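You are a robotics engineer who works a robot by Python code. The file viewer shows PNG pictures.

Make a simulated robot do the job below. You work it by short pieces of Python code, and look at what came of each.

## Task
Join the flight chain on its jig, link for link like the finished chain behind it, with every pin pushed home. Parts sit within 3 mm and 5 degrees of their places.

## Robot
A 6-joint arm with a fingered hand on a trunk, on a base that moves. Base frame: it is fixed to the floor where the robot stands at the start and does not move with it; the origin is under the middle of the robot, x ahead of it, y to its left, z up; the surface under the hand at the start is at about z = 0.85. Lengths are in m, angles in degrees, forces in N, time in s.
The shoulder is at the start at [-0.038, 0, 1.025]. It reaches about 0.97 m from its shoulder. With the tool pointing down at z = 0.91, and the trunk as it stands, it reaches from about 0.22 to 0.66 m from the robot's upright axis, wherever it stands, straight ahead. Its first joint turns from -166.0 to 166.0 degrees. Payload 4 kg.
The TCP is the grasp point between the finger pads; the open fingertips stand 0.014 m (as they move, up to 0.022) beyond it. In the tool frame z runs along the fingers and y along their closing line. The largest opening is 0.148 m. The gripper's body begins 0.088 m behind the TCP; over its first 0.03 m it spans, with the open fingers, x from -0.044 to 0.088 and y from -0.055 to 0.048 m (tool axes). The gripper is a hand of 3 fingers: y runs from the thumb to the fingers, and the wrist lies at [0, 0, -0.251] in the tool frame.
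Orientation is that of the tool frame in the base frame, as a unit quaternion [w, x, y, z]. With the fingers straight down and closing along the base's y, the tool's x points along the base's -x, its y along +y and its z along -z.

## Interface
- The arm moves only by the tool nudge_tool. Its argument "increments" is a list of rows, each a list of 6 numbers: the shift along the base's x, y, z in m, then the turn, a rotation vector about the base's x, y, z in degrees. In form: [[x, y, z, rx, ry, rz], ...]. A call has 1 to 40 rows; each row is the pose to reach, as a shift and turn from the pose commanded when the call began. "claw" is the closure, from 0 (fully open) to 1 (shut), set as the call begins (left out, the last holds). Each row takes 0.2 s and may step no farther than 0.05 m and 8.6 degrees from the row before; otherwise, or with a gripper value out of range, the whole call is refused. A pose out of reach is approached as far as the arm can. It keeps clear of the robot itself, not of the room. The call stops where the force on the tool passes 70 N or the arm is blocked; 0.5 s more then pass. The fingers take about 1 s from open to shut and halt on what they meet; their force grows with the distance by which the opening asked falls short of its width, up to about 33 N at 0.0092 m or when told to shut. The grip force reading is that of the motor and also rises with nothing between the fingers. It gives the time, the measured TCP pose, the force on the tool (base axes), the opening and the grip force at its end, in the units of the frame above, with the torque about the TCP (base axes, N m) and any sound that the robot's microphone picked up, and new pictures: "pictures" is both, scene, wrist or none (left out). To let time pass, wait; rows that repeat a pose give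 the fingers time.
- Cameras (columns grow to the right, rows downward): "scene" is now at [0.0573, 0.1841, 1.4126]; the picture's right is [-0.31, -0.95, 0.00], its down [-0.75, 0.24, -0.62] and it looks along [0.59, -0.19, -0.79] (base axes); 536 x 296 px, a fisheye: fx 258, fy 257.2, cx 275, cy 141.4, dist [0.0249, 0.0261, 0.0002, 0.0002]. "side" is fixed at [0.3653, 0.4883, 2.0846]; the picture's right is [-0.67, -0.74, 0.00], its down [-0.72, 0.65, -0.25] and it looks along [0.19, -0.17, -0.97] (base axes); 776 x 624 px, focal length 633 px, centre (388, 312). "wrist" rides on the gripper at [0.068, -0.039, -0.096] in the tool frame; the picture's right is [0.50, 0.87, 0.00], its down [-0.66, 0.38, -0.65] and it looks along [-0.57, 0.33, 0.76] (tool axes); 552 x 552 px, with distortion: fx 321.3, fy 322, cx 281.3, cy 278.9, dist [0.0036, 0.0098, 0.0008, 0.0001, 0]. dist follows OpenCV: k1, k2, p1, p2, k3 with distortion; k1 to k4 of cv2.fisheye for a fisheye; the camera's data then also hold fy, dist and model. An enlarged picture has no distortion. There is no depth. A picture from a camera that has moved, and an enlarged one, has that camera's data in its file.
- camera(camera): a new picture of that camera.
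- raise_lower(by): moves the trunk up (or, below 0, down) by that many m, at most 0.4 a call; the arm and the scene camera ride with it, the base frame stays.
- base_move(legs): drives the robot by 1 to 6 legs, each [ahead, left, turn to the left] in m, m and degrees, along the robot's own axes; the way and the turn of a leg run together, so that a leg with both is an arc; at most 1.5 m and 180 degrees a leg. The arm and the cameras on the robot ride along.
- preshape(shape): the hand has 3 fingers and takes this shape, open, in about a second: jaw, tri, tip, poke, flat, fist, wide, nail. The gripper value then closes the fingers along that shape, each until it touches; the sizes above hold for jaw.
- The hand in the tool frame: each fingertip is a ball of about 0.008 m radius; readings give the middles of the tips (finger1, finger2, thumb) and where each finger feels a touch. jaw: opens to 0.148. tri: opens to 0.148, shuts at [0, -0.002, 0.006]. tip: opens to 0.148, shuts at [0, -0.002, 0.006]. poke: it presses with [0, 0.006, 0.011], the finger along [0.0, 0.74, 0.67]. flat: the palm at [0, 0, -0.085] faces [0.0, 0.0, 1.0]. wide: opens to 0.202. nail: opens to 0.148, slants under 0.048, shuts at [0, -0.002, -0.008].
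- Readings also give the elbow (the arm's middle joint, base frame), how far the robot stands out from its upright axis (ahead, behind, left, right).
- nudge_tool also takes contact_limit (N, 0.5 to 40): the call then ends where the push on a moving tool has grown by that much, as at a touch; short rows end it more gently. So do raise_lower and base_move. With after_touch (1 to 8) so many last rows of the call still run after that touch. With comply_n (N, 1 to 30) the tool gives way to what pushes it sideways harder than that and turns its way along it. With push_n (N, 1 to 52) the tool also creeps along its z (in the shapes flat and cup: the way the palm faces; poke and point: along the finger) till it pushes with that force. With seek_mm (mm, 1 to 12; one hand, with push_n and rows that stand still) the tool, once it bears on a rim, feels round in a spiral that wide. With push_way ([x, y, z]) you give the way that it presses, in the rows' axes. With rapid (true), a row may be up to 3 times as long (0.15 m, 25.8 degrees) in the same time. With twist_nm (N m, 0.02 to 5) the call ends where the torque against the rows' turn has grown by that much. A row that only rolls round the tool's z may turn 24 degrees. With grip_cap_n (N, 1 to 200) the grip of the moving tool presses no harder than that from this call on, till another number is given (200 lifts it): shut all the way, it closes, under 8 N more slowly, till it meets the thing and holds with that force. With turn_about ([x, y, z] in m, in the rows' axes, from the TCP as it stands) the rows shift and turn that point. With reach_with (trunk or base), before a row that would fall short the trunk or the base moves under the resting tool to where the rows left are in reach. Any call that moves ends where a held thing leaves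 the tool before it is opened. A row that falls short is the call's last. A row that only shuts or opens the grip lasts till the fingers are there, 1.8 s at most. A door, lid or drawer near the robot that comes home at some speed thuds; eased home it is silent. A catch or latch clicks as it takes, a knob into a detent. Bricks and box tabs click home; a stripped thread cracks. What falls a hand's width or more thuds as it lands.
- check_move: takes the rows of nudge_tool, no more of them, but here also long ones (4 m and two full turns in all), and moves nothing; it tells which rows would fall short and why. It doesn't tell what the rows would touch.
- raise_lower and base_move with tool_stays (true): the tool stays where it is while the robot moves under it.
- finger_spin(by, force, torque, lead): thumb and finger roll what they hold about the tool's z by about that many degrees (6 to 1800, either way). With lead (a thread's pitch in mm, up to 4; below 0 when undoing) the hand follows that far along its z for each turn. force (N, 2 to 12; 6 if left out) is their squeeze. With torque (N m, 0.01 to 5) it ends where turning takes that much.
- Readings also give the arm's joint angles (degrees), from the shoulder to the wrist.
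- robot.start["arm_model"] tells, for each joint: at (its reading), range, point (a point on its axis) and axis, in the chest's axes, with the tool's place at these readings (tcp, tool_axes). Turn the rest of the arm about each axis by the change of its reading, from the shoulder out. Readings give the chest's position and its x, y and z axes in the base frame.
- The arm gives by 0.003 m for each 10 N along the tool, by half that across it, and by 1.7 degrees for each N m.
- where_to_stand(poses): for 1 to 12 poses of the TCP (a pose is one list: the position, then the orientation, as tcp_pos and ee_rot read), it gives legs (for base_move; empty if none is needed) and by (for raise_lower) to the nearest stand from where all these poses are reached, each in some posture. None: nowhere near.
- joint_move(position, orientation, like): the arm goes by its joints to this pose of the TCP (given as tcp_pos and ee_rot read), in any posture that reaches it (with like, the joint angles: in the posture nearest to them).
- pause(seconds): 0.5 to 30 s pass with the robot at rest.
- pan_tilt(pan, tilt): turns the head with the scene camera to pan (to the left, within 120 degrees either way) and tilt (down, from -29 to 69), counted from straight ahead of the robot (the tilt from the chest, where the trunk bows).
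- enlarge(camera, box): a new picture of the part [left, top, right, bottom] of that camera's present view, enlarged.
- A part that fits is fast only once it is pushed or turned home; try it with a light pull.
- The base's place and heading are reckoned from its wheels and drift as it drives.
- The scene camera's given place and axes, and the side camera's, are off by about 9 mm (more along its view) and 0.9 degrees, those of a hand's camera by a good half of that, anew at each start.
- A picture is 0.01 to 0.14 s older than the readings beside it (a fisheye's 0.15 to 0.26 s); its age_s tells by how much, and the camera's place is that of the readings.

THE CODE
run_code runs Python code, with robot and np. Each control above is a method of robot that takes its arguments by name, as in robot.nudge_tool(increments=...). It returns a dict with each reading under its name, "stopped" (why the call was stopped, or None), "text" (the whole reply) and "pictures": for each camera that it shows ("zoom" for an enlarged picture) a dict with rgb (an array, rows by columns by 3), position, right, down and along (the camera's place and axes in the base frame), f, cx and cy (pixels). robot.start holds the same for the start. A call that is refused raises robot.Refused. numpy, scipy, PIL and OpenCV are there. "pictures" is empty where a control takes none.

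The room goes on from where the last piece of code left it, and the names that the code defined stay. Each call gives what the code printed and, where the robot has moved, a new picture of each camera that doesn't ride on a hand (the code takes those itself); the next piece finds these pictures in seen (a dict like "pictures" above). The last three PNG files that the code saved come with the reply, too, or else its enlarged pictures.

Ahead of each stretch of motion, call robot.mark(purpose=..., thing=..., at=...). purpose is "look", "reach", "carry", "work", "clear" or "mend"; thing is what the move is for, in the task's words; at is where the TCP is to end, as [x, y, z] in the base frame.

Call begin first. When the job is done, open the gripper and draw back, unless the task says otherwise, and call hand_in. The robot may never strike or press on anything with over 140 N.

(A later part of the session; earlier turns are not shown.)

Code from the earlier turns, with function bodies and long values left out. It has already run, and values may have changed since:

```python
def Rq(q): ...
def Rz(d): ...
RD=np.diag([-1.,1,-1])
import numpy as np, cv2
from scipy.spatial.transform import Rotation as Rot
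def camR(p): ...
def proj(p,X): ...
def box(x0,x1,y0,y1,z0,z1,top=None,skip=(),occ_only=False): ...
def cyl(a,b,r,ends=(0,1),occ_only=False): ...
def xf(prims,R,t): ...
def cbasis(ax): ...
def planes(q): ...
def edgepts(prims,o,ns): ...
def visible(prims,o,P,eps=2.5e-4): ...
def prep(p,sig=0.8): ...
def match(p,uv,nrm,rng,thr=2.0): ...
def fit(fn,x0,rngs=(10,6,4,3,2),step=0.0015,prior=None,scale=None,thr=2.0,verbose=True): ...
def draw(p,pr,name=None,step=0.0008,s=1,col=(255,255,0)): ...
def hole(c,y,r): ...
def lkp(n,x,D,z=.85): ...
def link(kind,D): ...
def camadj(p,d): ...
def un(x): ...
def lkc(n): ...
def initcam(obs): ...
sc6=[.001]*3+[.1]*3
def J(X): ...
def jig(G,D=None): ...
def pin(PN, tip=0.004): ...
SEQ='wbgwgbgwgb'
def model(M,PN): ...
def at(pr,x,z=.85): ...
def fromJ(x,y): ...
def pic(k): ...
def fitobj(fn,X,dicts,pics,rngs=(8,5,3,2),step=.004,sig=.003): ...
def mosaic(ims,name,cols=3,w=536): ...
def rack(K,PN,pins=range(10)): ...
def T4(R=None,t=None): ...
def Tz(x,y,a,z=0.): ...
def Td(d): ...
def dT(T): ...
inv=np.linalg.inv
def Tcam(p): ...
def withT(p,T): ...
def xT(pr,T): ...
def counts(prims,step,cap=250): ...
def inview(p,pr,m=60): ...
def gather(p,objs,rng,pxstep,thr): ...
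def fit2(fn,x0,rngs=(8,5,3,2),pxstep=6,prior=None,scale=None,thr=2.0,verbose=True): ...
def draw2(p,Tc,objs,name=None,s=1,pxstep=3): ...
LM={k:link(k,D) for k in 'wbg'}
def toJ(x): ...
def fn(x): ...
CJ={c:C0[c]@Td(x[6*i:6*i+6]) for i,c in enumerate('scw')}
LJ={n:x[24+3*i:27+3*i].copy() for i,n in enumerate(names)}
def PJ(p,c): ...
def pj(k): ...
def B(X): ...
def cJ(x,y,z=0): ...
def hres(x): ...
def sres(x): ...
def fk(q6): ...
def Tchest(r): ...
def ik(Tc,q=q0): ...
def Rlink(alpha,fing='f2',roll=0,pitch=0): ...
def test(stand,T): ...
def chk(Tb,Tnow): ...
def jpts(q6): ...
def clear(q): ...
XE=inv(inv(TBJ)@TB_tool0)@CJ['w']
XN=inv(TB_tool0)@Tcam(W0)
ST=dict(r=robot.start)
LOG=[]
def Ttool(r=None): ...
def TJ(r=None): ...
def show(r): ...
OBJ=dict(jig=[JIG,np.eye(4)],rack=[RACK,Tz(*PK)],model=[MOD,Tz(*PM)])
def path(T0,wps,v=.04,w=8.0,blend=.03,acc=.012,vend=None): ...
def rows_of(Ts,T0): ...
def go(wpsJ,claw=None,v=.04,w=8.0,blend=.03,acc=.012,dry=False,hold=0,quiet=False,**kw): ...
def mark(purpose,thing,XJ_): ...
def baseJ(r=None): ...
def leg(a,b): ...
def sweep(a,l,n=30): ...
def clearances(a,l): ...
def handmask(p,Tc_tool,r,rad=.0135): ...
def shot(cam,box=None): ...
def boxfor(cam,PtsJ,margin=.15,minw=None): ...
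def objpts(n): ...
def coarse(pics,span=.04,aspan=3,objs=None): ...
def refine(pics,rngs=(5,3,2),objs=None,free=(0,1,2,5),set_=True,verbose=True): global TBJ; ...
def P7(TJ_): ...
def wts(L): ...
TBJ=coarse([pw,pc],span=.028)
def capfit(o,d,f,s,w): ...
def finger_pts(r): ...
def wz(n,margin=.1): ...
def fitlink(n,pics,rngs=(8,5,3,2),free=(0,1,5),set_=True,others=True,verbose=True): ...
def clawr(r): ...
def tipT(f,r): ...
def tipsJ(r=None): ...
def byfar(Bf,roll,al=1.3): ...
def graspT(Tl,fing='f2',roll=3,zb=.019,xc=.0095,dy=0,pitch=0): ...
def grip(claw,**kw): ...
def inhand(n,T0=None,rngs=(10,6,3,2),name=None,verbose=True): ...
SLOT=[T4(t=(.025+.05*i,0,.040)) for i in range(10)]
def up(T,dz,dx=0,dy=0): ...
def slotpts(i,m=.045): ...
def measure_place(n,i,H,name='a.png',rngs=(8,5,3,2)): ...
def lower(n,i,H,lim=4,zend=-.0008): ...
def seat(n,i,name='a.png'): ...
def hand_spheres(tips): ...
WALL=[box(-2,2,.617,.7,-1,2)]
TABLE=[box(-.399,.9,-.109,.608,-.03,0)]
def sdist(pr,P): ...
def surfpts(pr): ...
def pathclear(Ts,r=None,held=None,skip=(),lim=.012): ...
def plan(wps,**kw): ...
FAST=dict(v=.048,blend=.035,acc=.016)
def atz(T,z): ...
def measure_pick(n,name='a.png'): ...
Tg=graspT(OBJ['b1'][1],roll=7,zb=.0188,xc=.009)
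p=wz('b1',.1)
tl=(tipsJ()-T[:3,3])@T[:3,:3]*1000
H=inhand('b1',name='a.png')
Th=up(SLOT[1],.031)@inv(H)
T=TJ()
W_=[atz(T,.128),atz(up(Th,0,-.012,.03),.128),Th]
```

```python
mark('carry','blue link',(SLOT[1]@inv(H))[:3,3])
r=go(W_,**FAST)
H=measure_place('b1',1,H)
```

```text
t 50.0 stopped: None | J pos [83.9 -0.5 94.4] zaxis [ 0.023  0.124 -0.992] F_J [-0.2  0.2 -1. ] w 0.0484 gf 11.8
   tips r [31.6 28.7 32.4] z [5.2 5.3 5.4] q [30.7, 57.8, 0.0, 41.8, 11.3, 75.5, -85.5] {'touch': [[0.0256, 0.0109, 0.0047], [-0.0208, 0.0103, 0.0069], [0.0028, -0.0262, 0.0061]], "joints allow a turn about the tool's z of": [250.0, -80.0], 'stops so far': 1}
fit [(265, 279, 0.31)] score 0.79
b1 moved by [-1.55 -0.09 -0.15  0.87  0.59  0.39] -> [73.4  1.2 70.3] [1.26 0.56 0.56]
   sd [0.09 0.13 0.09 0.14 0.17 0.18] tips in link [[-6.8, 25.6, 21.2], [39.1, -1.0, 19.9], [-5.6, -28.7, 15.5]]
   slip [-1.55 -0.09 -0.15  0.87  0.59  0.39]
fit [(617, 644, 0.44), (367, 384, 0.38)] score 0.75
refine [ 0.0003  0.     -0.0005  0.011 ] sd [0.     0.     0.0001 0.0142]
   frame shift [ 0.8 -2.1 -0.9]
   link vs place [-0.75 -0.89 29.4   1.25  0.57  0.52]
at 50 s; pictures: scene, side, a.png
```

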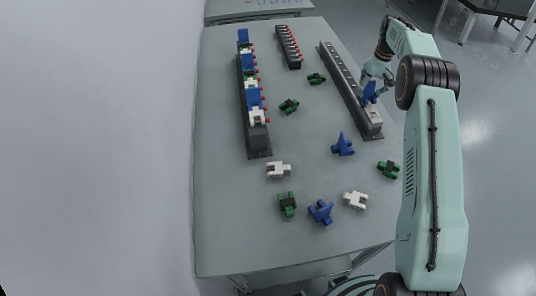

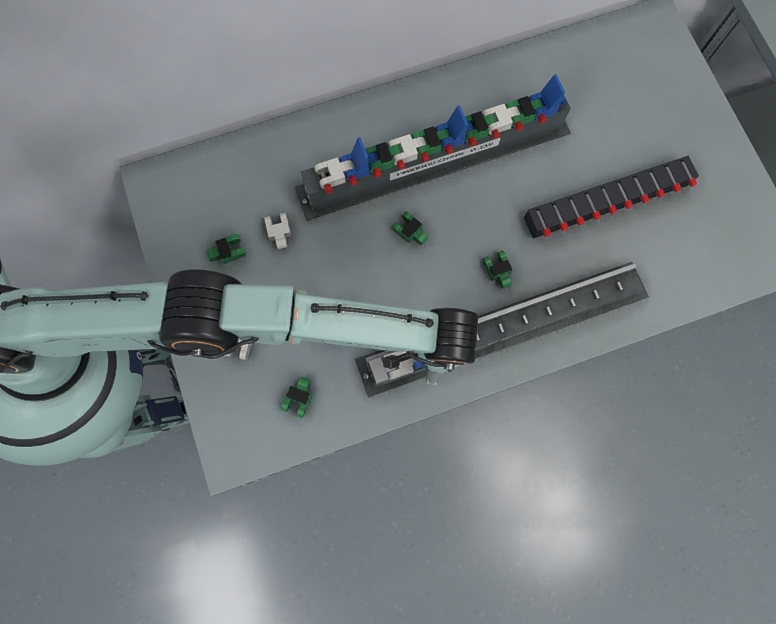

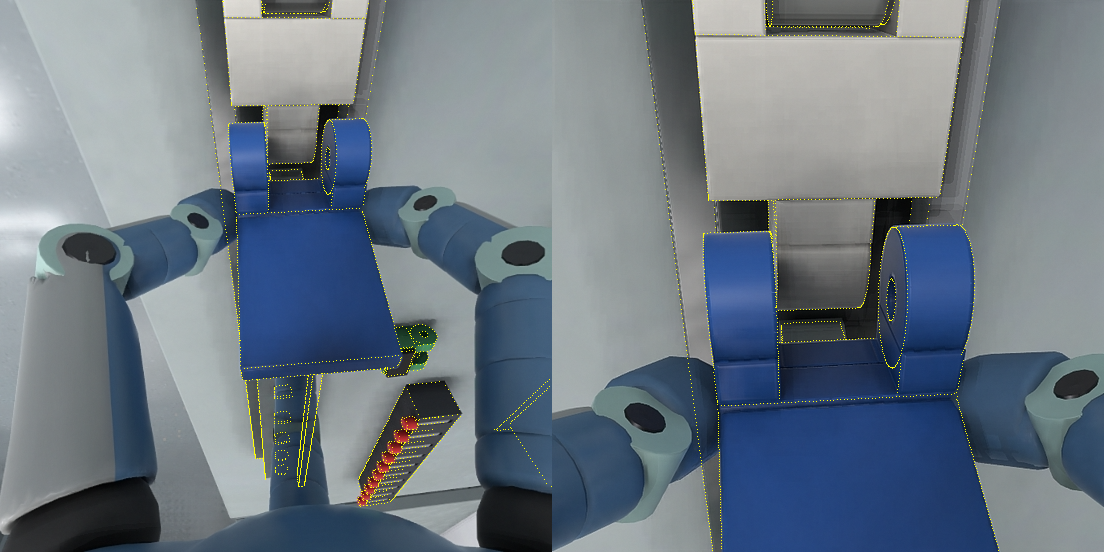

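```python
def lower(n,i,H,lim=4,prev=None):
    tl=np.array(ST['r']['fingertips'])@inv(H)[:3,:3].T+inv(H)[:3,3]
    zfar=tl[tl[:,1].argmax(),2]; zend=float(np.clip(.0228-zfar,.0003,.004))
    yt=0 if prev is None else (OBJ[prev][1]@[.025,0,0,1])[1]
    Tp=up(SLOT[i],zend,0,float(np.clip(yt*.5-.0001,-.0007,.0002)))@inv(H)
    r=go([up(Tp,.0265-zend),Tp],v=.005,blend=.002,acc=.003,contact_limit=lim)
    print('   zend',round(zend*1000,1),'link vs place (reading)',(dT(inv(SLOT[i])@TJ()@H)*[1000,1000,1000,1,1,1]).round(2))
    return r
r=lower('b1',1,H,prev='w1')
H=measure_place('b1',1,H,name=None)
d=dT(inv(SLOT[1])@OBJ['b1'][1])
if d[2]<.005 and abs(d[0])<.0015 and abs(d[1])<.0018:
    mark('clear','blue link',TJ()[:3,3]+[0,0,.1])
    r=grip(clawr(.042)); seat('b1',1)
```

```text
t 51.9 stopped: None | J pos [84.7 -3.7 66.9] zaxis [ 0.04   0.101 -0.994] F_J [-0.5 -0.3 -0.7] w 0.0484 gf 12.0
   tips r [31.6 28.7 31.9] z [5.2 5.3 5.6] q [30.2, 57.9, 0.0, 46.0, 10.8, 69.9, -85.3] {'touch': [[0.0245, 0.0109, 0.0047], [-0.0199, 0.0108, 0.0067], [0.0026, -0.0266, 0.0066]], "joints allow a turn about the tool's z of": [250.0, -80.0], 'stops so far': 1}
   zend 1.6 link vs place (reading) [-0.39 -2.42  2.6  -0.04 -0.35 -0.01]
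fit [(197, 274, 0.28)] score 0.62
b1 moved by [ 0.28  0.59 -0.18  0.51  0.13  0.57] -> [74.9 -1.8 42.4] [ 0.47 -0.23  0.55]
   sd [0.13 0.21 0.1  0.23 0.2  0.29] tips in link [[-6.9, 25.3, 21.1], [38.7, -1.8, 20.2], [-6.2, -28.5, 15.7]]
   slip [ 0.28  0.59 -0.18  0.51  0.13  0.57]
fit [(646, 692, 0.42), (389, 396, 0.54)] score 0.69
refine [ 0.0001  0.0007  0.0001 -0.1352] sd [0.     0.     0.0001 0.0134]
   frame shift [ 0.3  2.1 -0.3]
   link vs place [ 0.22  0.23  2.09  0.47 -0.22  0.59]
t 52.9 stopped: None | J pos [85.2 -1.6 67. ] zaxis [ 0.04   0.101 -0.994] F_J [-1.  -0.4 -0.4] w 0.0672 gf 0.1
   tips r [42.3 40.5 41.2] z [6.2 5.8 6.1] q [30.2, 57.8, 0.0, 46.0, 10.8, 69.9, -85.3] {'mean force': [-0.24, 0.26, -0.8], "joints allow a turn about the tool's z of": [250.0, -80.0], 'stops so far': 1}
   seated vs place [-0.59 -0.24 -0.44 -0.43  1.17  0.31] [(231, 233, 0.37)]
at 53 s; pictures: scene, side, a.png
```

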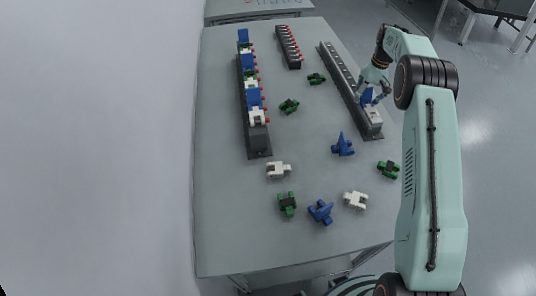

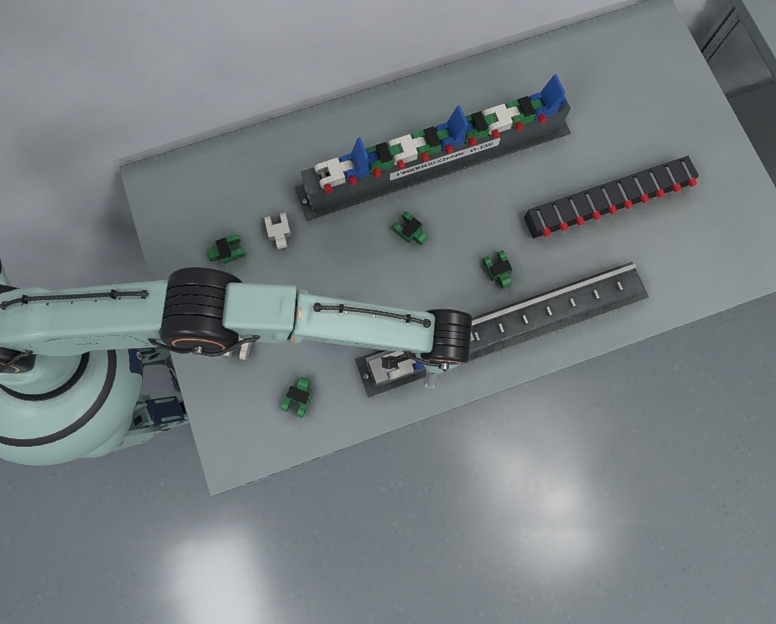

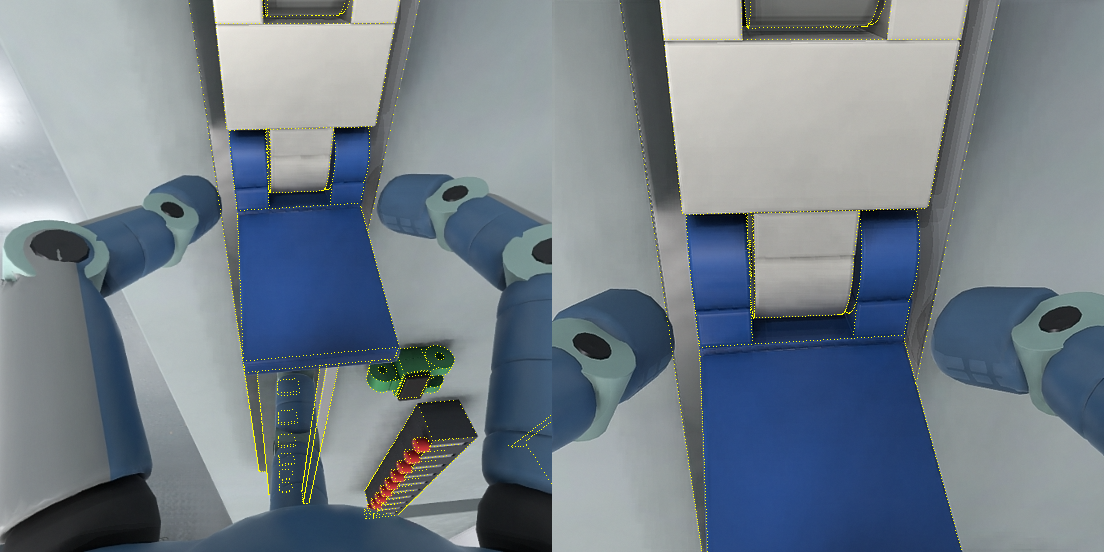

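```python
import itertools
F=(-.03,-.26,75)
pts=[baseJ(),(-.675,.09,14),(-.655,-.19,42),(-.40,-.37,70),F]
for a,b in zip(pts[:-1],pts[1:]):
    l=leg(a,b); print(np.round(l,3),min(np.linalg.norm(T[:2,3]-[-.356,-.018]) for T in sweep(a,l)[1:]).round(3),clearances(a,l))
OFF=dict(th=90,f1=-150,f2=-30)
def j7(al,f,xy,st=F):
    az=np.degrees(np.arctan2(xy[1]-st[1],xy[0]-st[0]))-st[2]; return -90-(al+OFF[f]-st[2])+az
def cost(p,q,dpsi): return max(np.linalg.norm(np.subtract(p,q))/.048,abs(dpsi)/8)+.02*abs(dpsi)/8
best=[]
for gs in itertools.permutations(['g1','g2','g3','g4']):
  for ws in itertools.permutations(['w2','w3']):
    for bs in itertools.permutations(['b2','b3']):
      it=dict(g=iter(gs),w=iter(ws),b=iter(bs)); order=[next(it[k]) for k in SEQ[2:]]
      S=[(0,(.06,.09),36,[])]
      for i,n in enumerate(order,2):
        N=[]; xy=LJ[n][:2]; sl=(.034+.05*i,0)
        for f in(['th'] if i in(2,6) else ['f2','th']):
          for al in(LJ[n][2]-360,LJ[n][2],LJ[n][2]+360):
            if abs(j7(al,f,xy))>160: continue
            c=min((s[0]+cost(s[1],xy,al+OFF[f]-s[2]),s[3]) for s in S)
            N.append((c[0]+cost(xy,sl,al),sl,OFF[f],c[1]+[(n,f,round(al))]))
        S=N
      if S: best.append(min((s[0],s[3]) for s in S))
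best.sort(); [print(round(b[0],1),b[1]) for b in best[:6]]
T=TJ(); Tr=T4(Rlink(0,'f2',0),(-.19,.25,.26))
W_=[up(T,.075,-.008),Tr]; print(pathclear(plan(W_,**FAST))); go(W_,dry=True,**FAST);
```

```text
[-0.154 -0.112  5.44 ] 0.309 (np.float64(0.086), np.float64(0.074))
[-0.115 -0.259 28.   ] 0.328 (np.float64(0.2), np.float64(0.104))
[-0.007 -0.315 28.   ] 0.332 (np.float64(0.173), np.float64(0.146))
[ 0.216 -0.32   5.   ] 0.329 (np.float64(0.087), np.float64(0.082))
179.9 [('g3', 'th', -61), ('w3', 'th', 58), ('g2', 'th', 50), ('b3', 'f2', 86), ('g4', 'th', -87), ('w2', 'th', -96), ('g1', 'f2', 182), ('b2', 'th', -157)]
184.0 [('g4', 'th', -87), ('w3', 'th', 58), ('g2', 'th', 50), ('b3', 'f2', 86), ('g3', 'th', -61), ('w2', 'th', -96), ('g1', 'f2', 182), ('b2', 'th', -157)]
184.4 [('g3', 'th', -61), ('w3', 'f2', 58), ('g1', 'th', -178), ('b3', 'f2', 86), ('g4', 'th', -87), ('w2', 'th', -96), ('g2', 'f2', 50), ('b2', 'th', -157)]
185.8 [('g4', 'th', -87), ('w3', 'f2', 58), ('g2', 'f2', 50), ('b2', 'th', -157), ('g3', 'th', -61), ('w2', 'th', -96), ('g1', 'f2', 182), ('b3', 'f2', 86)]
186.1 [('g3', 'th', -61), ('w3', 'f2', 58), ('g4', 'th', -87), ('b3', 'f2', 86), ('g1', 'th', -178), ('w2', 'th', -96), ('g2', 'f2', 50), ('b2', 'th', -157)]
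186.7 [('g4', 'th', -87), ('w3', 'th', 58), ('g2', 'th', 50), ('b3', 'f2', 86), ('g1', 'th', -178), ('w2', 'th', -96), ('g3', 'th', -61), ('b2', 'th', -157)]
{'jig': (7.7, 0.0, 21), 'b1': (4.7, 0.0, 21)}
12 every row is in reach
at 53 s; pictures: scene, side
```

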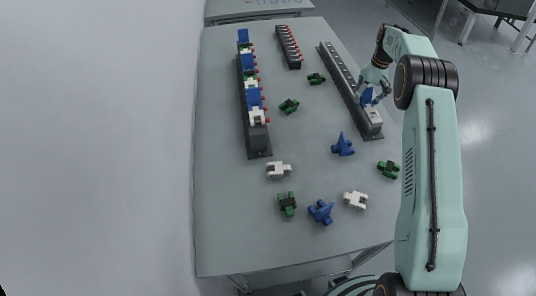

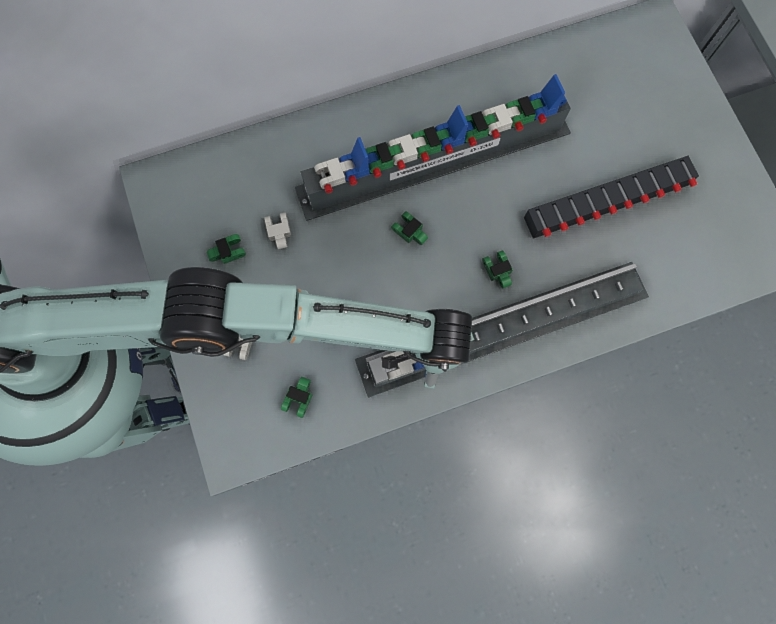

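```python
mark('clear','blue link',Tr[:3,3])
r=go(W_,**FAST)
ps=shot('side',boxfor('side',slotpts(0,.08)))
for n,i in(('w1',0),('b1',1)):
    OBJ[n][1]=SLOT[i].copy(); fitlink(n,[ps],rngs=(5,3,2),free=(0,1,5))
pw=shot('wrist'); refine([pw],rngs=(4,2))
pts[0]=baseJ(); legs=[leg(a,b) for a,b in zip(pts[:-1],pts[1:])]
mark('reach','green link',[.142,.25,.025])
r=show(robot.base_move(legs=legs)); print(baseJ())
pw=shot('wrist'); pc=shot('scene')
TBJ=coarse([pw,pc],span=.036); refine([pw,pc],rngs=(3,2,1.5)); print(baseJ(),TBJ[2,3])
draw2(pw,inv(TBJ)@pw['Tb'],list(OBJ.values()),'a.png',s=2); draw2(ps,CJ['s'],list(OBJ.values()),'b.png');
```

```text
t 55.7 stopped: None | J pos [-190.5  250.6  261. ] zaxis [-0.002 -0.004 -1.   ] F_J [ 0.8  0.5 -0.5] w 0.0672 gf 0.0
   tips r [42.3 41.8 41. ] z [6.2 4.4 5.9] q [4.7, -4.4, 0.0, 115.7, 0.3, 61.2, -56.3] {"joints allow a turn about the tool's z of": [230.0, -110.0], 'stops so far': 1}
fit [(300, 310, 0.34)] score 0.72
w1 moved by [-0.15 -0.2  -0.49] -> [24.9 -0.2 40. ] [ 0.    0.   -0.49]
fit [(391, 410, 0.37)] score 0.74
b1 moved by [-0.03  0.22  0.58] -> [75.   0.2 40. ] [0.   0.   0.58]
fit [(1488, 1556, 0.46)] score 0.71
refine [ 0.0007 -0.001   0.0008  0.0007] sd [0.0001 0.0001 0.0001 0.0121]
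t 65.8 stopped: None | J pos [109.7  49.5 261.1] zaxis [ 0.003 -0.005 -1.   ] F_J [-0.3 -0.4  0.1] w 0.0672 gf 0.0
   tips r [42.3 41.8 41. ] z [6.2 4.4 5.9] q [4.9, -4.2, 0.0, 115.6, 0.5, 61.3, -56.5] {'stops so far': 1}
[-0.0266 -0.28   73.2609]
coarse [-0.012  0.02   1.   ] 3602.0 1896.0
fit [(1305, 1384, 0.3), (1255, 1415, 0.54)] score 0.69
refine [-0.0007 -0.0016  0.0003  0.1666] sd [0.0001 0.     0.0001 0.0133]
[-0.0326 -0.2643 74.4275] 0.8500643874657384
at 66 s; pictures: scene, side, a.png, b.png
```

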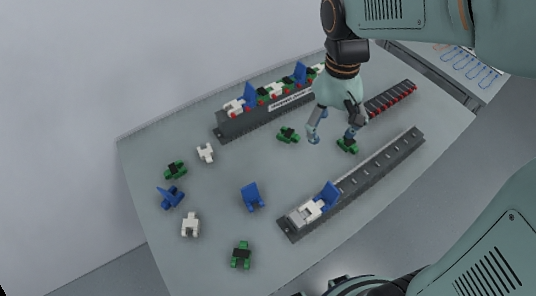

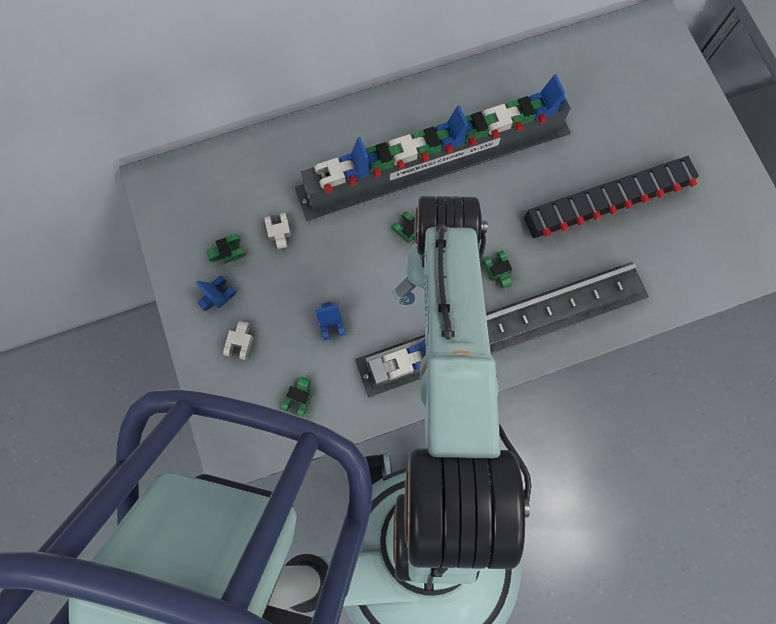

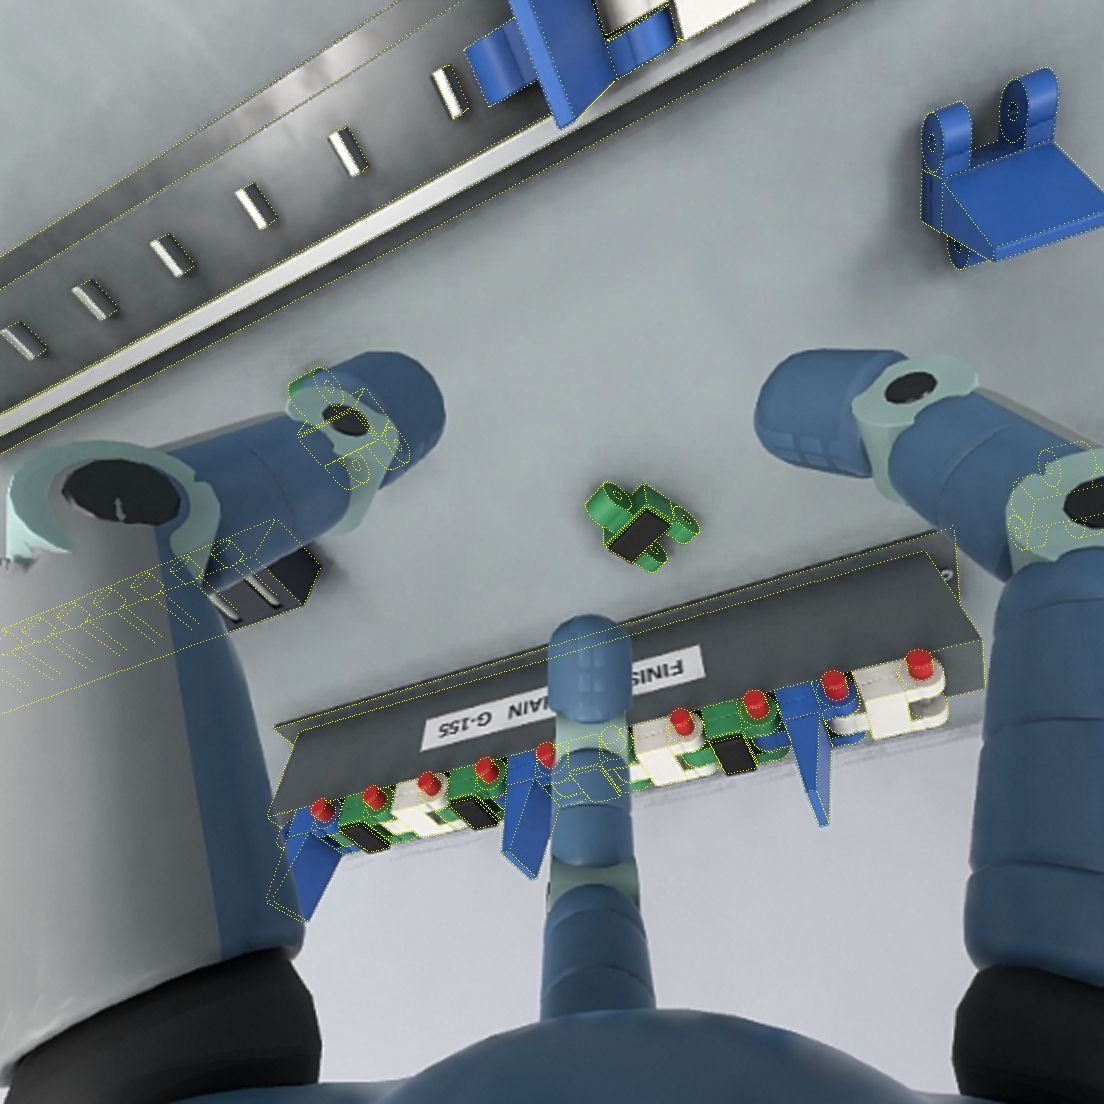

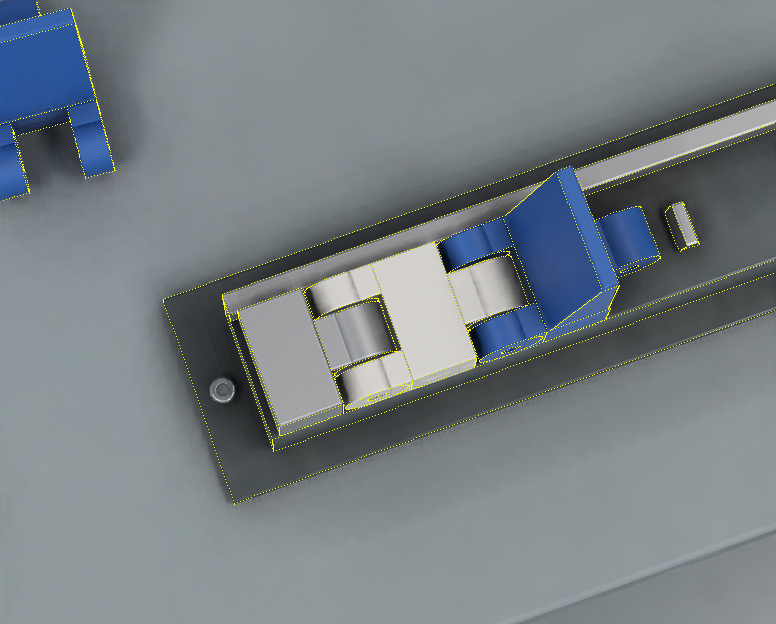

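```python
def split(T):
    z=T[:3,2]; ax=np.cross([0,0,-1.],z); s=np.linalg.norm(ax); rv=ax/s*np.arctan2(s,-z[2]) if s>1e-9 else np.zeros(3)
    Rr=Rot.from_rotvec(-rv).as_matrix()@T[:3,:3]@RD; return rv,np.degrees(np.arctan2(Rr[1,0],Rr[0,0]))
def join(p,rv,psi): return T4(Rot.from_rotvec(rv).as_matrix()@Rz(psi)@RD,p)
def dpsi_for(T1,T0=None,j=None):
    T0=TJ() if T0 is None else T0; b=baseJ(); j=ST['r']['joint angles'][6] if j is None else j
    def az(T): w=T[:3,3]-.251*T[:3,2]; return np.degrees(np.arctan2(w[1]-b[1],w[0]-b[0]))
    d=(split(T1)[1]-split(T0)[1]+180)%360-180; c=[(abs(d+k),d+k) for k in(-360,0,360) if abs(j-(d+k)+az(T1)-az(T0))<165]
    return min(c)[1]
def route(T1,held=None,skip=(),r=None,dpsi=None,lift=.035,drop=.02,margin=10.,kw=FAST,via=None):
    T0=TJ(); d=dpsi_for(T1) if dpsi is None else dpsi; (rv0,p0),(rv1,_)=split(T0),split(T1)
    c0=pathclear([T0@T4(t=(0,0,1e-5))],r,held,skip); c1=pathclear_at(T1,r,held,skip)
    zmin=max(T0[2,3]+lift,T1[2,3]+drop)
    for zc in np.arange(zmin,.30,.012):
        for mode in (0,1):
            za=zc if mode else max(T0[2,3]+lift,zc-.04); zb=zc if mode else max(T1[2,3]+drop,zc-.04)
            A=np.r_[T0[:2,3],za];B_=np.r_[T1[:2,3],zb]; W=[]
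            for f in np.linspace(0,1,7):
                p=A+(B_-A)*f; p[2]=max(p[2],min(zc,p[2]+(zc-p[2])*min(1,4*min(f,1-f))))
                if via is not None: p[:2]+=np.array(via)*np.sin(np.pi*f)
                W.append(join(p,rv0+(rv1-rv0)*f,p0+d*f))
            if lift==0: W=W[1:]
            if np.linalg.norm(W[-1][:3,3]-T1[:3,3])>1e-4: W.append(T1)
            c=pathclear(plan(W,**kw),r,held,skip)
            if all(v[0]>=min(margin,c0.get(k,(99,))[0]-1,c1.get(k,(99,))[0]-1) for k,v in c.items()):
                print('   route z',round(zc,3),mode,'turn',round(d),c); return W
    raise RuntimeError(('no route',c,c0,c1))
def pathclear_at(T,r,held,skip):
    global TJ
    keep=TJ; TJ=lambda r=None:T
    try: return pathclear([T@T4(t=(0,0,1e-5))],r,held,skip)
    finally: TJ=keep
NAME=dict(w='white link',b='blue link',g='green link')
def gT(n,f): return graspT(OBJ[n][1],fing=f,roll=7,zb=.0178,xc=.009)
def approach(n,f,**kw):
    Tg=gT(n,f); Th=atz(Tg,.10 if n[0]=='b' else .062)
    W=route(Th,r=.042,**kw); mark('reach',NAME[n[0]],Tg[:3,3]); go(W,**FAST); measure_pick(n)
def take(n,f):
    Tg=gT(n,f); c=pathclear(plan([Tg],v=.022,acc=.008)); print('   clear',c); assert min(v[0] for v in c.values())>1
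    go([Tg],v=.022,acc=.008)
    p=wz(n,.1); T=fitlink(n,[p],rngs=(8,4,2),free=(0,1,2,5),set_=False)
    tl=(tipsJ()-T[:3,3])@T[:3,:3]*1000; print('   tips',tl.round(1).tolist())
    assert abs(tl[tl[:,1].argmax(),2]-22)<2.5 and abs(tl[tl[:,0].argmax(),1])<3
    r=grip(1.0,grip_cap_n=12); assert all(t is not None for t in r['touch'])
    return inhand(n,name='b.png')
def carry(n,i,H,**kw):
    Th=up(SLOT[i],.031)@inv(H); W=route(Th,held=(OBJ[n][0],H),skip=[n],**kw)
    mark('carry',NAME[n[0]],(SLOT[i]@inv(H))[:3,3]); go(W,**FAST); return measure_place(n,i,H)
approach('g3','th',lift=0,drop=.0)
```

```text
route z 0.261 0 turn -6 {}
t 68.3 stopped: None | J pos [140.5 252.3  63. ] zaxis [ 0.107  0.057 -0.993] F_J [-0.  -0.2 -0.1] w 0.0672 gf 0.1
   tips r [42.3 41.8 41. ] z [6.2 4.4 5.9] q [0.1, 33.7, 0.0, 94.2, -7.6, 40.0, -39.8] {"joints allow a turn about the tool's z of": [210.0, -130.0], 'stops so far': 1}
fit [(574, 672, 0.68), (291, 658, 0.73)] score 0.37
refine [ 0.0001 -0.0004 -0.002  -0.163 ] sd [0.     0.0001 0.0001 0.0321]
   frame shift [ 0.1 -0.4 -2. ]
fit [(370, 627, 0.71)] score 0.33
g3 moved by [-0.34  0.44 -0.61] -> [137.5 258.7   0. ] [  0.     0.   -61.16]
at 68 s; pictures: scene, side, a.png
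```

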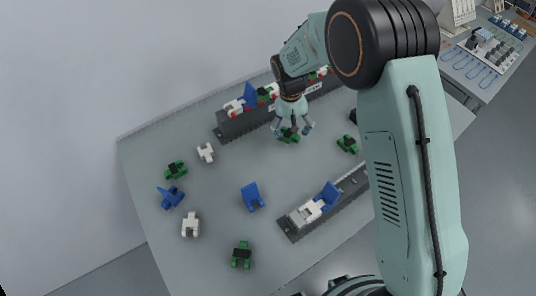

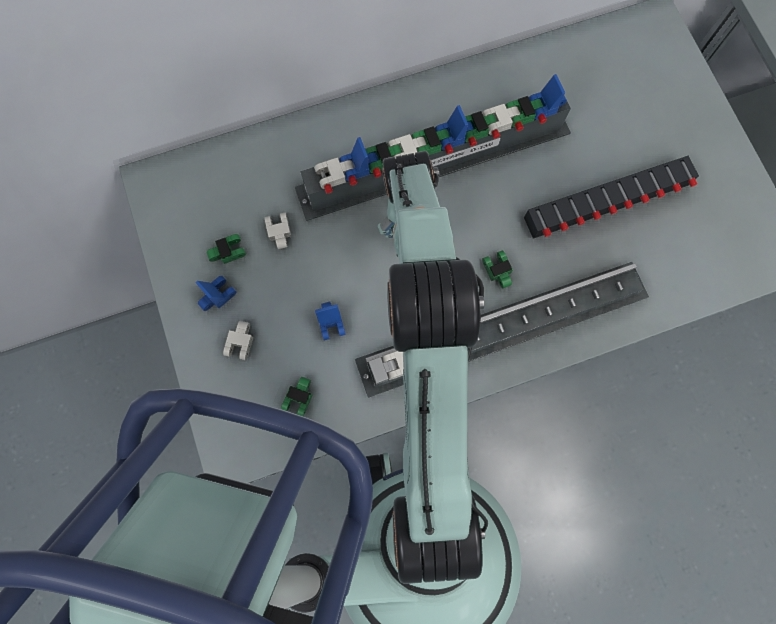

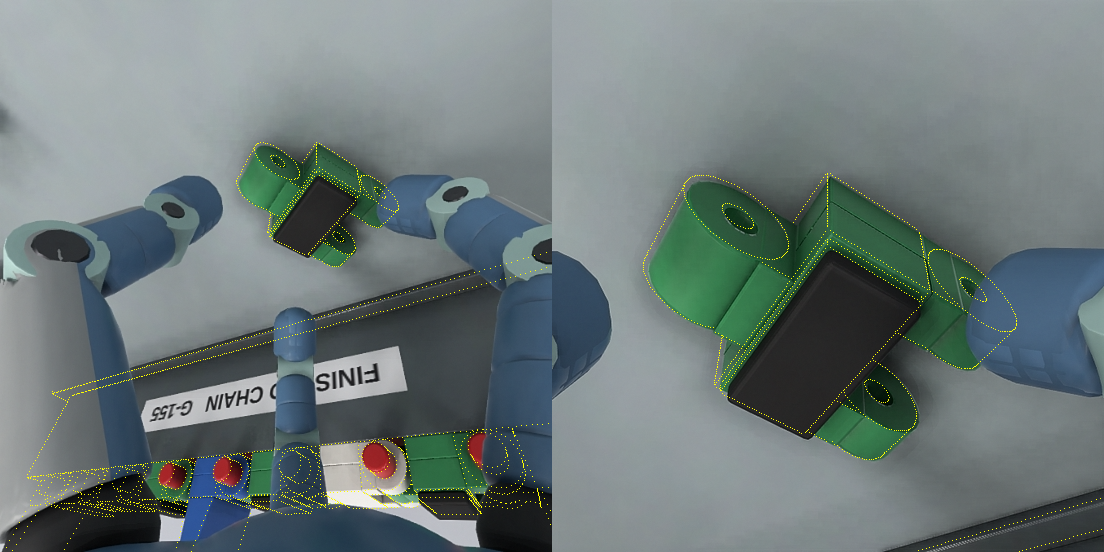

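```python
TBJ=T4(t=(0,0,-.002))@TBJ@T4(t=(.0001,-.0004,0))   # undo the poor fit
OBJ['g3'][1]=Tz(*LJ['g3'])
ST['E']=None
def Ttool(r=None):
    if r is None and ST.get('E') is not None: return ST['E']
    r=r or ST['r']; return T4(Rq(r['ee_rot']),r['tcp_pos'])
_show=show
def show(r,E=None):
    ST['r']=r; ST['E']=None if r['stopped'] else E; LOG.append({k:v for k,v in r.items() if k!='pictures'})
    T=TJ(r); ft=np.array(r['fingertips'])
    print('t',r['t'],'stop:',(r['stopped'] or '')[:90],'| read',(T[:3,3]*1000).round(1),'F_J',(TBJ[:3,:3].T@np.array(r.get('mean force',r['ft_force']))).round(1),'w',r['grip_width'],'gf',r['grasp_force'],'r',(np.hypot(ft[:,0],ft[:,1])*1000).round(1),'q',[round(a) for a in r['joint angles']],{k:v for k,v in r.items() if 'sound' in k or 'heard' in k})
    if ST['E'] is not None and np.linalg.norm(ST['E'][:3,3]-r['tcp_pos'])>.005: print('   !! reading differs from the aim',(TJ()[:3,3]*1000).round(1))
    return r
def go(wpsJ,claw=None,v=.04,w=8.0,blend=.03,acc=.012,dry=False,hold=0,**kw):
    T0=Ttool(); Ts=path(T0,[TBJ@T for T in wpsJ],v,w,blend,acc); Ts+=[Ts[-1]]*hold; rows=rows_of(Ts,T0)
    c=robot.check_move(increments=rows[:40])['text'].split('\n')[0]
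    if dry: print(len(rows),c); return
    assert len(rows)<=40,len(rows)
    assert c.startswith('every row'),c
    if claw is not None: kw['claw']=float(claw)
    return show(robot.nudge_tool(increments=rows,**kw),Ts[-1])
def grip(claw,**kw): return show(robot.nudge_tool(increments=[[0,0,0,0,0,0]],claw=claw,**kw),Ttool())
def locate(zooms=(),objs=None,big=True,verbose=True):
    """wrist camera corrects the tool's pose"""
    objs=objs or list(OBJ.values()); pw=shot('wrist'); T0=TJ(); c=T4(t=T0[:3,3])
    def A(d): return c@Td(d)@inv(c)@T0
    pri=lambda d:np.r_[d[:3]/.002,d[3:5]/.06,d[5]/.2]
    best=None
    for st in ([np.zeros(3)]+[s*np.eye(3)[k]*.003 for k in(2,0,1) for s in(1,-1)]):
        d=fit2(lambda d:[(pw,A(d)@XE,objs)],np.r_[st,0,0,0],rngs=(9,6,3,2) if big else (4,2),pxstep=5,scale=sc6,prior=pri,verbose=False)
        if best is None or fit2.score>best[0]: best=(fit2.score,d)
        if fit2.score>.6: break
    d=best[1]; ST['E']=TBJ@A(d); P=[pw]+[shot('wrist',boxfor('wrist',z,.08)) for z in zooms]
    if zooms: d=fit2(lambda d:[(p,A(d)@XE,objs) for p in P],d,rngs=(4,2),pxstep=5,scale=sc6,prior=pri,verbose=False)
    ST['E']=TBJ@A(d)
    for p in P: p['Tt']=ST['E']; p['Tb']=ST['E']@XE
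    locate.score=fit2.score
    if verbose: print('   located: shift',(d*[1000,1000,1000,1,1,1]).round(2),'score %.2f'%fit2.score,fit2.info)
    return P
def sheet(P,name='a.png'): mosaic([draw2(q,inv(TBJ)@q['Tb'],list(OBJ.values())) for q in P],name,cols=len(P),w=552)
def measure_pick(n,name='a.png'):
    P=locate([objpts(n)]); fitlink(n,P[1:],rngs=(4,2)); assert fit2.score>.55; sheet(P,name)
def heldobjs(n,H): return [(o[0],o[1],True) for k,o in OBJ.items() if k!=n]+[(OBJ[n][0],TJ()@H,False)]
def measure_place(n,i,H,name='a.png'):
    H1=inhand(n,H); print('   slip',(dT(inv(H)@H1)*[1000,1000,1000,1,1,1]).round(2)); assert fit2.score>.5
    P=locate([slotpts(i)],heldobjs(n,H1)); OBJ[n][1]=TJ()@H1
    print('   link vs place',(dT(inv(SLOT[i])@OBJ[n][1])*[1000,1000,1000,1,1,1]).round(2))
    if name: sheet(P,name)
    assert locate.score>.5
    return H1
def seat(n,i,name='a.png'):
    OBJ[n][1]=SLOT[i].copy(); P=locate([slotpts(i)],[(o[0],o[1],k!=n) for k,o in OBJ.items()],big=False,verbose=False)
    T=fitlink(n,P[1:],rngs=(8,4,2),free=range(6),verbose=False,set_=False); d=dT(inv(SLOT[i])@T)*[1000,1000,1000,1,1,1]
    print('   seated vs place',d.round(2),fit2.info,round(fit2.score,2))
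    if abs(d[2])<1 and abs(d[3])<1.6 and abs(d[4])<1.6: fitlink(n,P[1:],rngs=(6,3,2),verbose=False)
    else: OBJ[n][1]=T
    if name: sheet(P,name)
    return d
measure_pick('g3')
```

```text
located: shift [ 0.1  -2.48 -1.3  -0.05  0.05  0.32] score 0.63 [(625, 661, 0.41), (580, 666, 0.67)]
fit [(542, 631, 0.63)] score 0.51
g3 moved by [-0.03 -0.01  0.08] -> [137.3 258.2   0. ] [  0.     0.   -60.46]
Traceback (most recent call last):
  File "code51", line 60, in <module>
    measure_pick('g3')
    ~~~~~~~~~~~~^^^^^^
  File "code51", line 43, in measure_pick
    P=locate([objpts(n)]); fitlink(n,P[1:],rngs=(4,2)); assert fit2.score>.55; sheet(P,name)
                                                               ^^^^^^^^^^^^^^
AssertionError
at 68 s; pictures: 223_zoom.png
```

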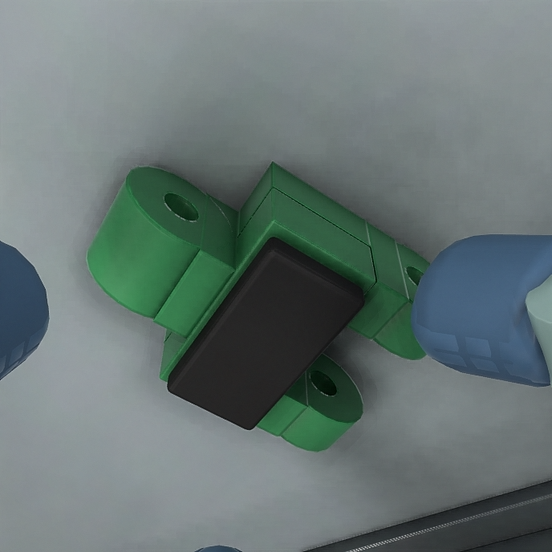

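```python
LM['g'][-1]=box(-.011,.011,-.0205,.0205,.024,.028,occ_only=True)
LM['b'][-1]=box(-.011,.011,-.022,.022,.024,.073,top=(.005,.011,-.022,.022),skip=(4,6,8,10))
measure_pick('g3')
```

```text
located: shift [-0.17  0.05  0.34 -0.13  0.02 -0.01] score 0.72 [(553, 586, 0.35), (445, 481, 0.44)]
fit [(409, 444, 0.44)] score 0.68
g3 moved by [ 0.01 -0.01 -0.04] -> [137.3 258.2   0. ] [  0.    0.  -60.5]
at 68 s; pictures: a.png
```

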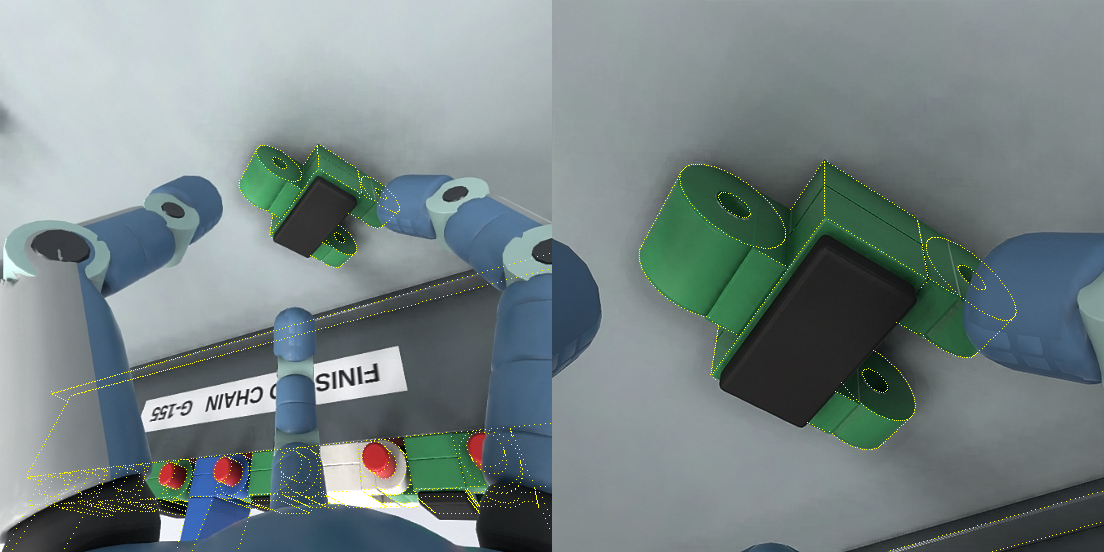

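```python
H=take('g3','th')
```

```text
clear {'g3': (4.9, 0.5, 43), 'table': (2.4, 0.83, 21)}
t 69.6 stop:  | read [141.2 250.3  24. ] F_J [0.7 0.5 0.7] w 0.0672 gf 0.0 r [42.3 41.8 41. ] q [0, 37, 0, 95, -8, 35, -39] {}
fit [(426, 462, 0.5)] score 0.65
g3 moved by [-0.61  0.55 -0.35  0.41] -> [137.4 259.   -0.4] [  0.     0.   -60.09]
   tips [[-12.1, -36.5, 13.9], [-10.6, 35.8, 24.6], [50.4, -0.7, 18.2]]
Traceback (most recent call last):
  File "code53", line 2, in <module>
    H=take('g3','th')
  File "code50", line 44, in take
    assert abs(tl[tl[:,1].argmax(),2]-22)<2.5 and abs(tl[tl[:,0].argmax(),1])<3
           ^^^^^^^^^^^^^^^^^^^^^^^^^^^^^^^^^^^^^^^^^^^^^^^^^^^^^^^^^^^^^^^^^^^^
AssertionError
at 70 s; pictures: scene, side, 228_zoom.png
```

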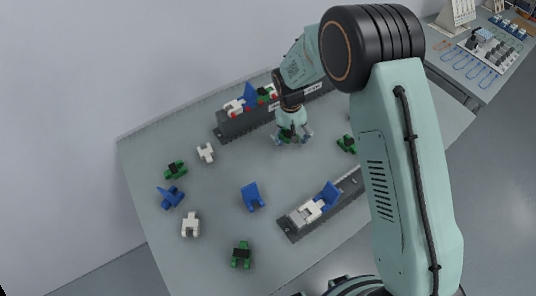

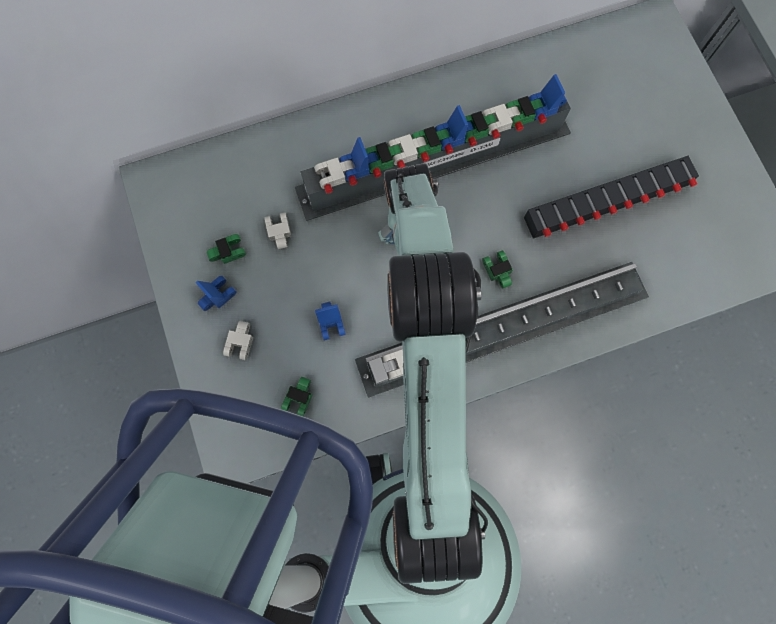

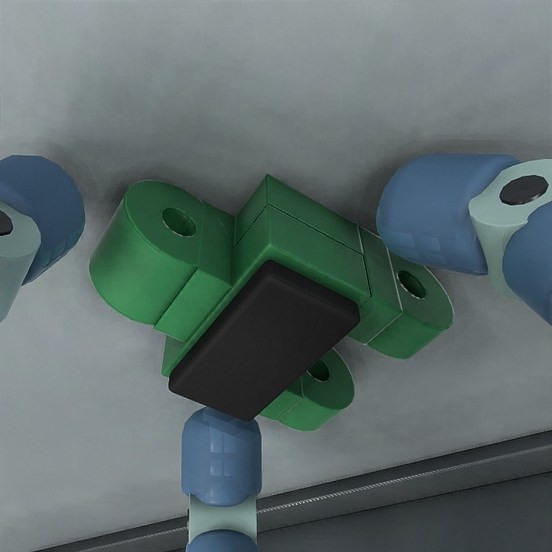

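```python
def gT(n,f): return graspT(OBJ[n][1],fing=f,roll=7,zb=.0170,xc=.009)
def closeon(n,f):
    p=wz(n,.1); T=fitlink(n,[p],rngs=(8,4,2),free=(0,1,2,5),set_=False,verbose=False); assert fit2.score>.5
    ST['E']=TBJ@OBJ[n][1]@inv(T)@TJ()
    d=gT(n,f)[:3,3]-TJ()[:3,3]; print('   rest',(d*1000).round(1)); assert np.linalg.norm(d)<.003
    if np.linalg.norm(d)<.0008: d*=0
    db=TBJ[:3,:3]@d; r=show(robot.nudge_tool(increments=[[float(a) for a in db]+[0,0,0]],claw=1.0,grip_cap_n=12),T4(t=db)@Ttool())
    if not r.get('touch') or any(t is None for t in r['touch']): print('   touch',r.get('touch')); r=grip(1.0,grip_cap_n=12)
    assert all(t is not None for t in r['touch'])
    return inhand(n,name='b.png')
def take(n,f):
    Tg=gT(n,f); c=pathclear(plan([Tg],v=.022,acc=.008)); print('   clear',c); assert min(v[0] for v in c.values())>.5
    go([Tg],v=.022,acc=.008); return closeon(n,f)
H=closeon('g3','th')
```

```text
rest [ 0.2  0.8 -1.2]
t 70.3 stop:  | read [141.9 250.4  22.4] F_J [-0.2 -0.3  1.1] w 0.0522 gf 0.1 r [34.5 34.5 33.1] q [0, 38, 0, 95, -8, 35, -39] {}
   touch [[0.0235, 0.0182, 0.0076], None, [0.0, -0.0269, 0.0086]]
t 71.0 stop:  | read [141.9 250.5  22.5] F_J [-0.  -0.2  0.3] w 0.0473 gf 12.0 r [31.9 31.3 28.2] q [0, 38, 0, 95, -8, 35, -39] {}
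fit [(145, 310, 0.6)] score 0.29
g3 moved by [-2.78 -0.43  1.53  1.12  4.15  1.61] -> [135.5 260.4   1.5] [  1.18   4.13 -58.85]
   sd [0.19 0.2  0.25 0.17 0.26 0.15] tips in link [[-5.1, -26.4, 13.3], [-4.3, 28.8, 18.4], [38.7, 0.5, 18.5]]
at 71 s; pictures: scene, side, b.png
```

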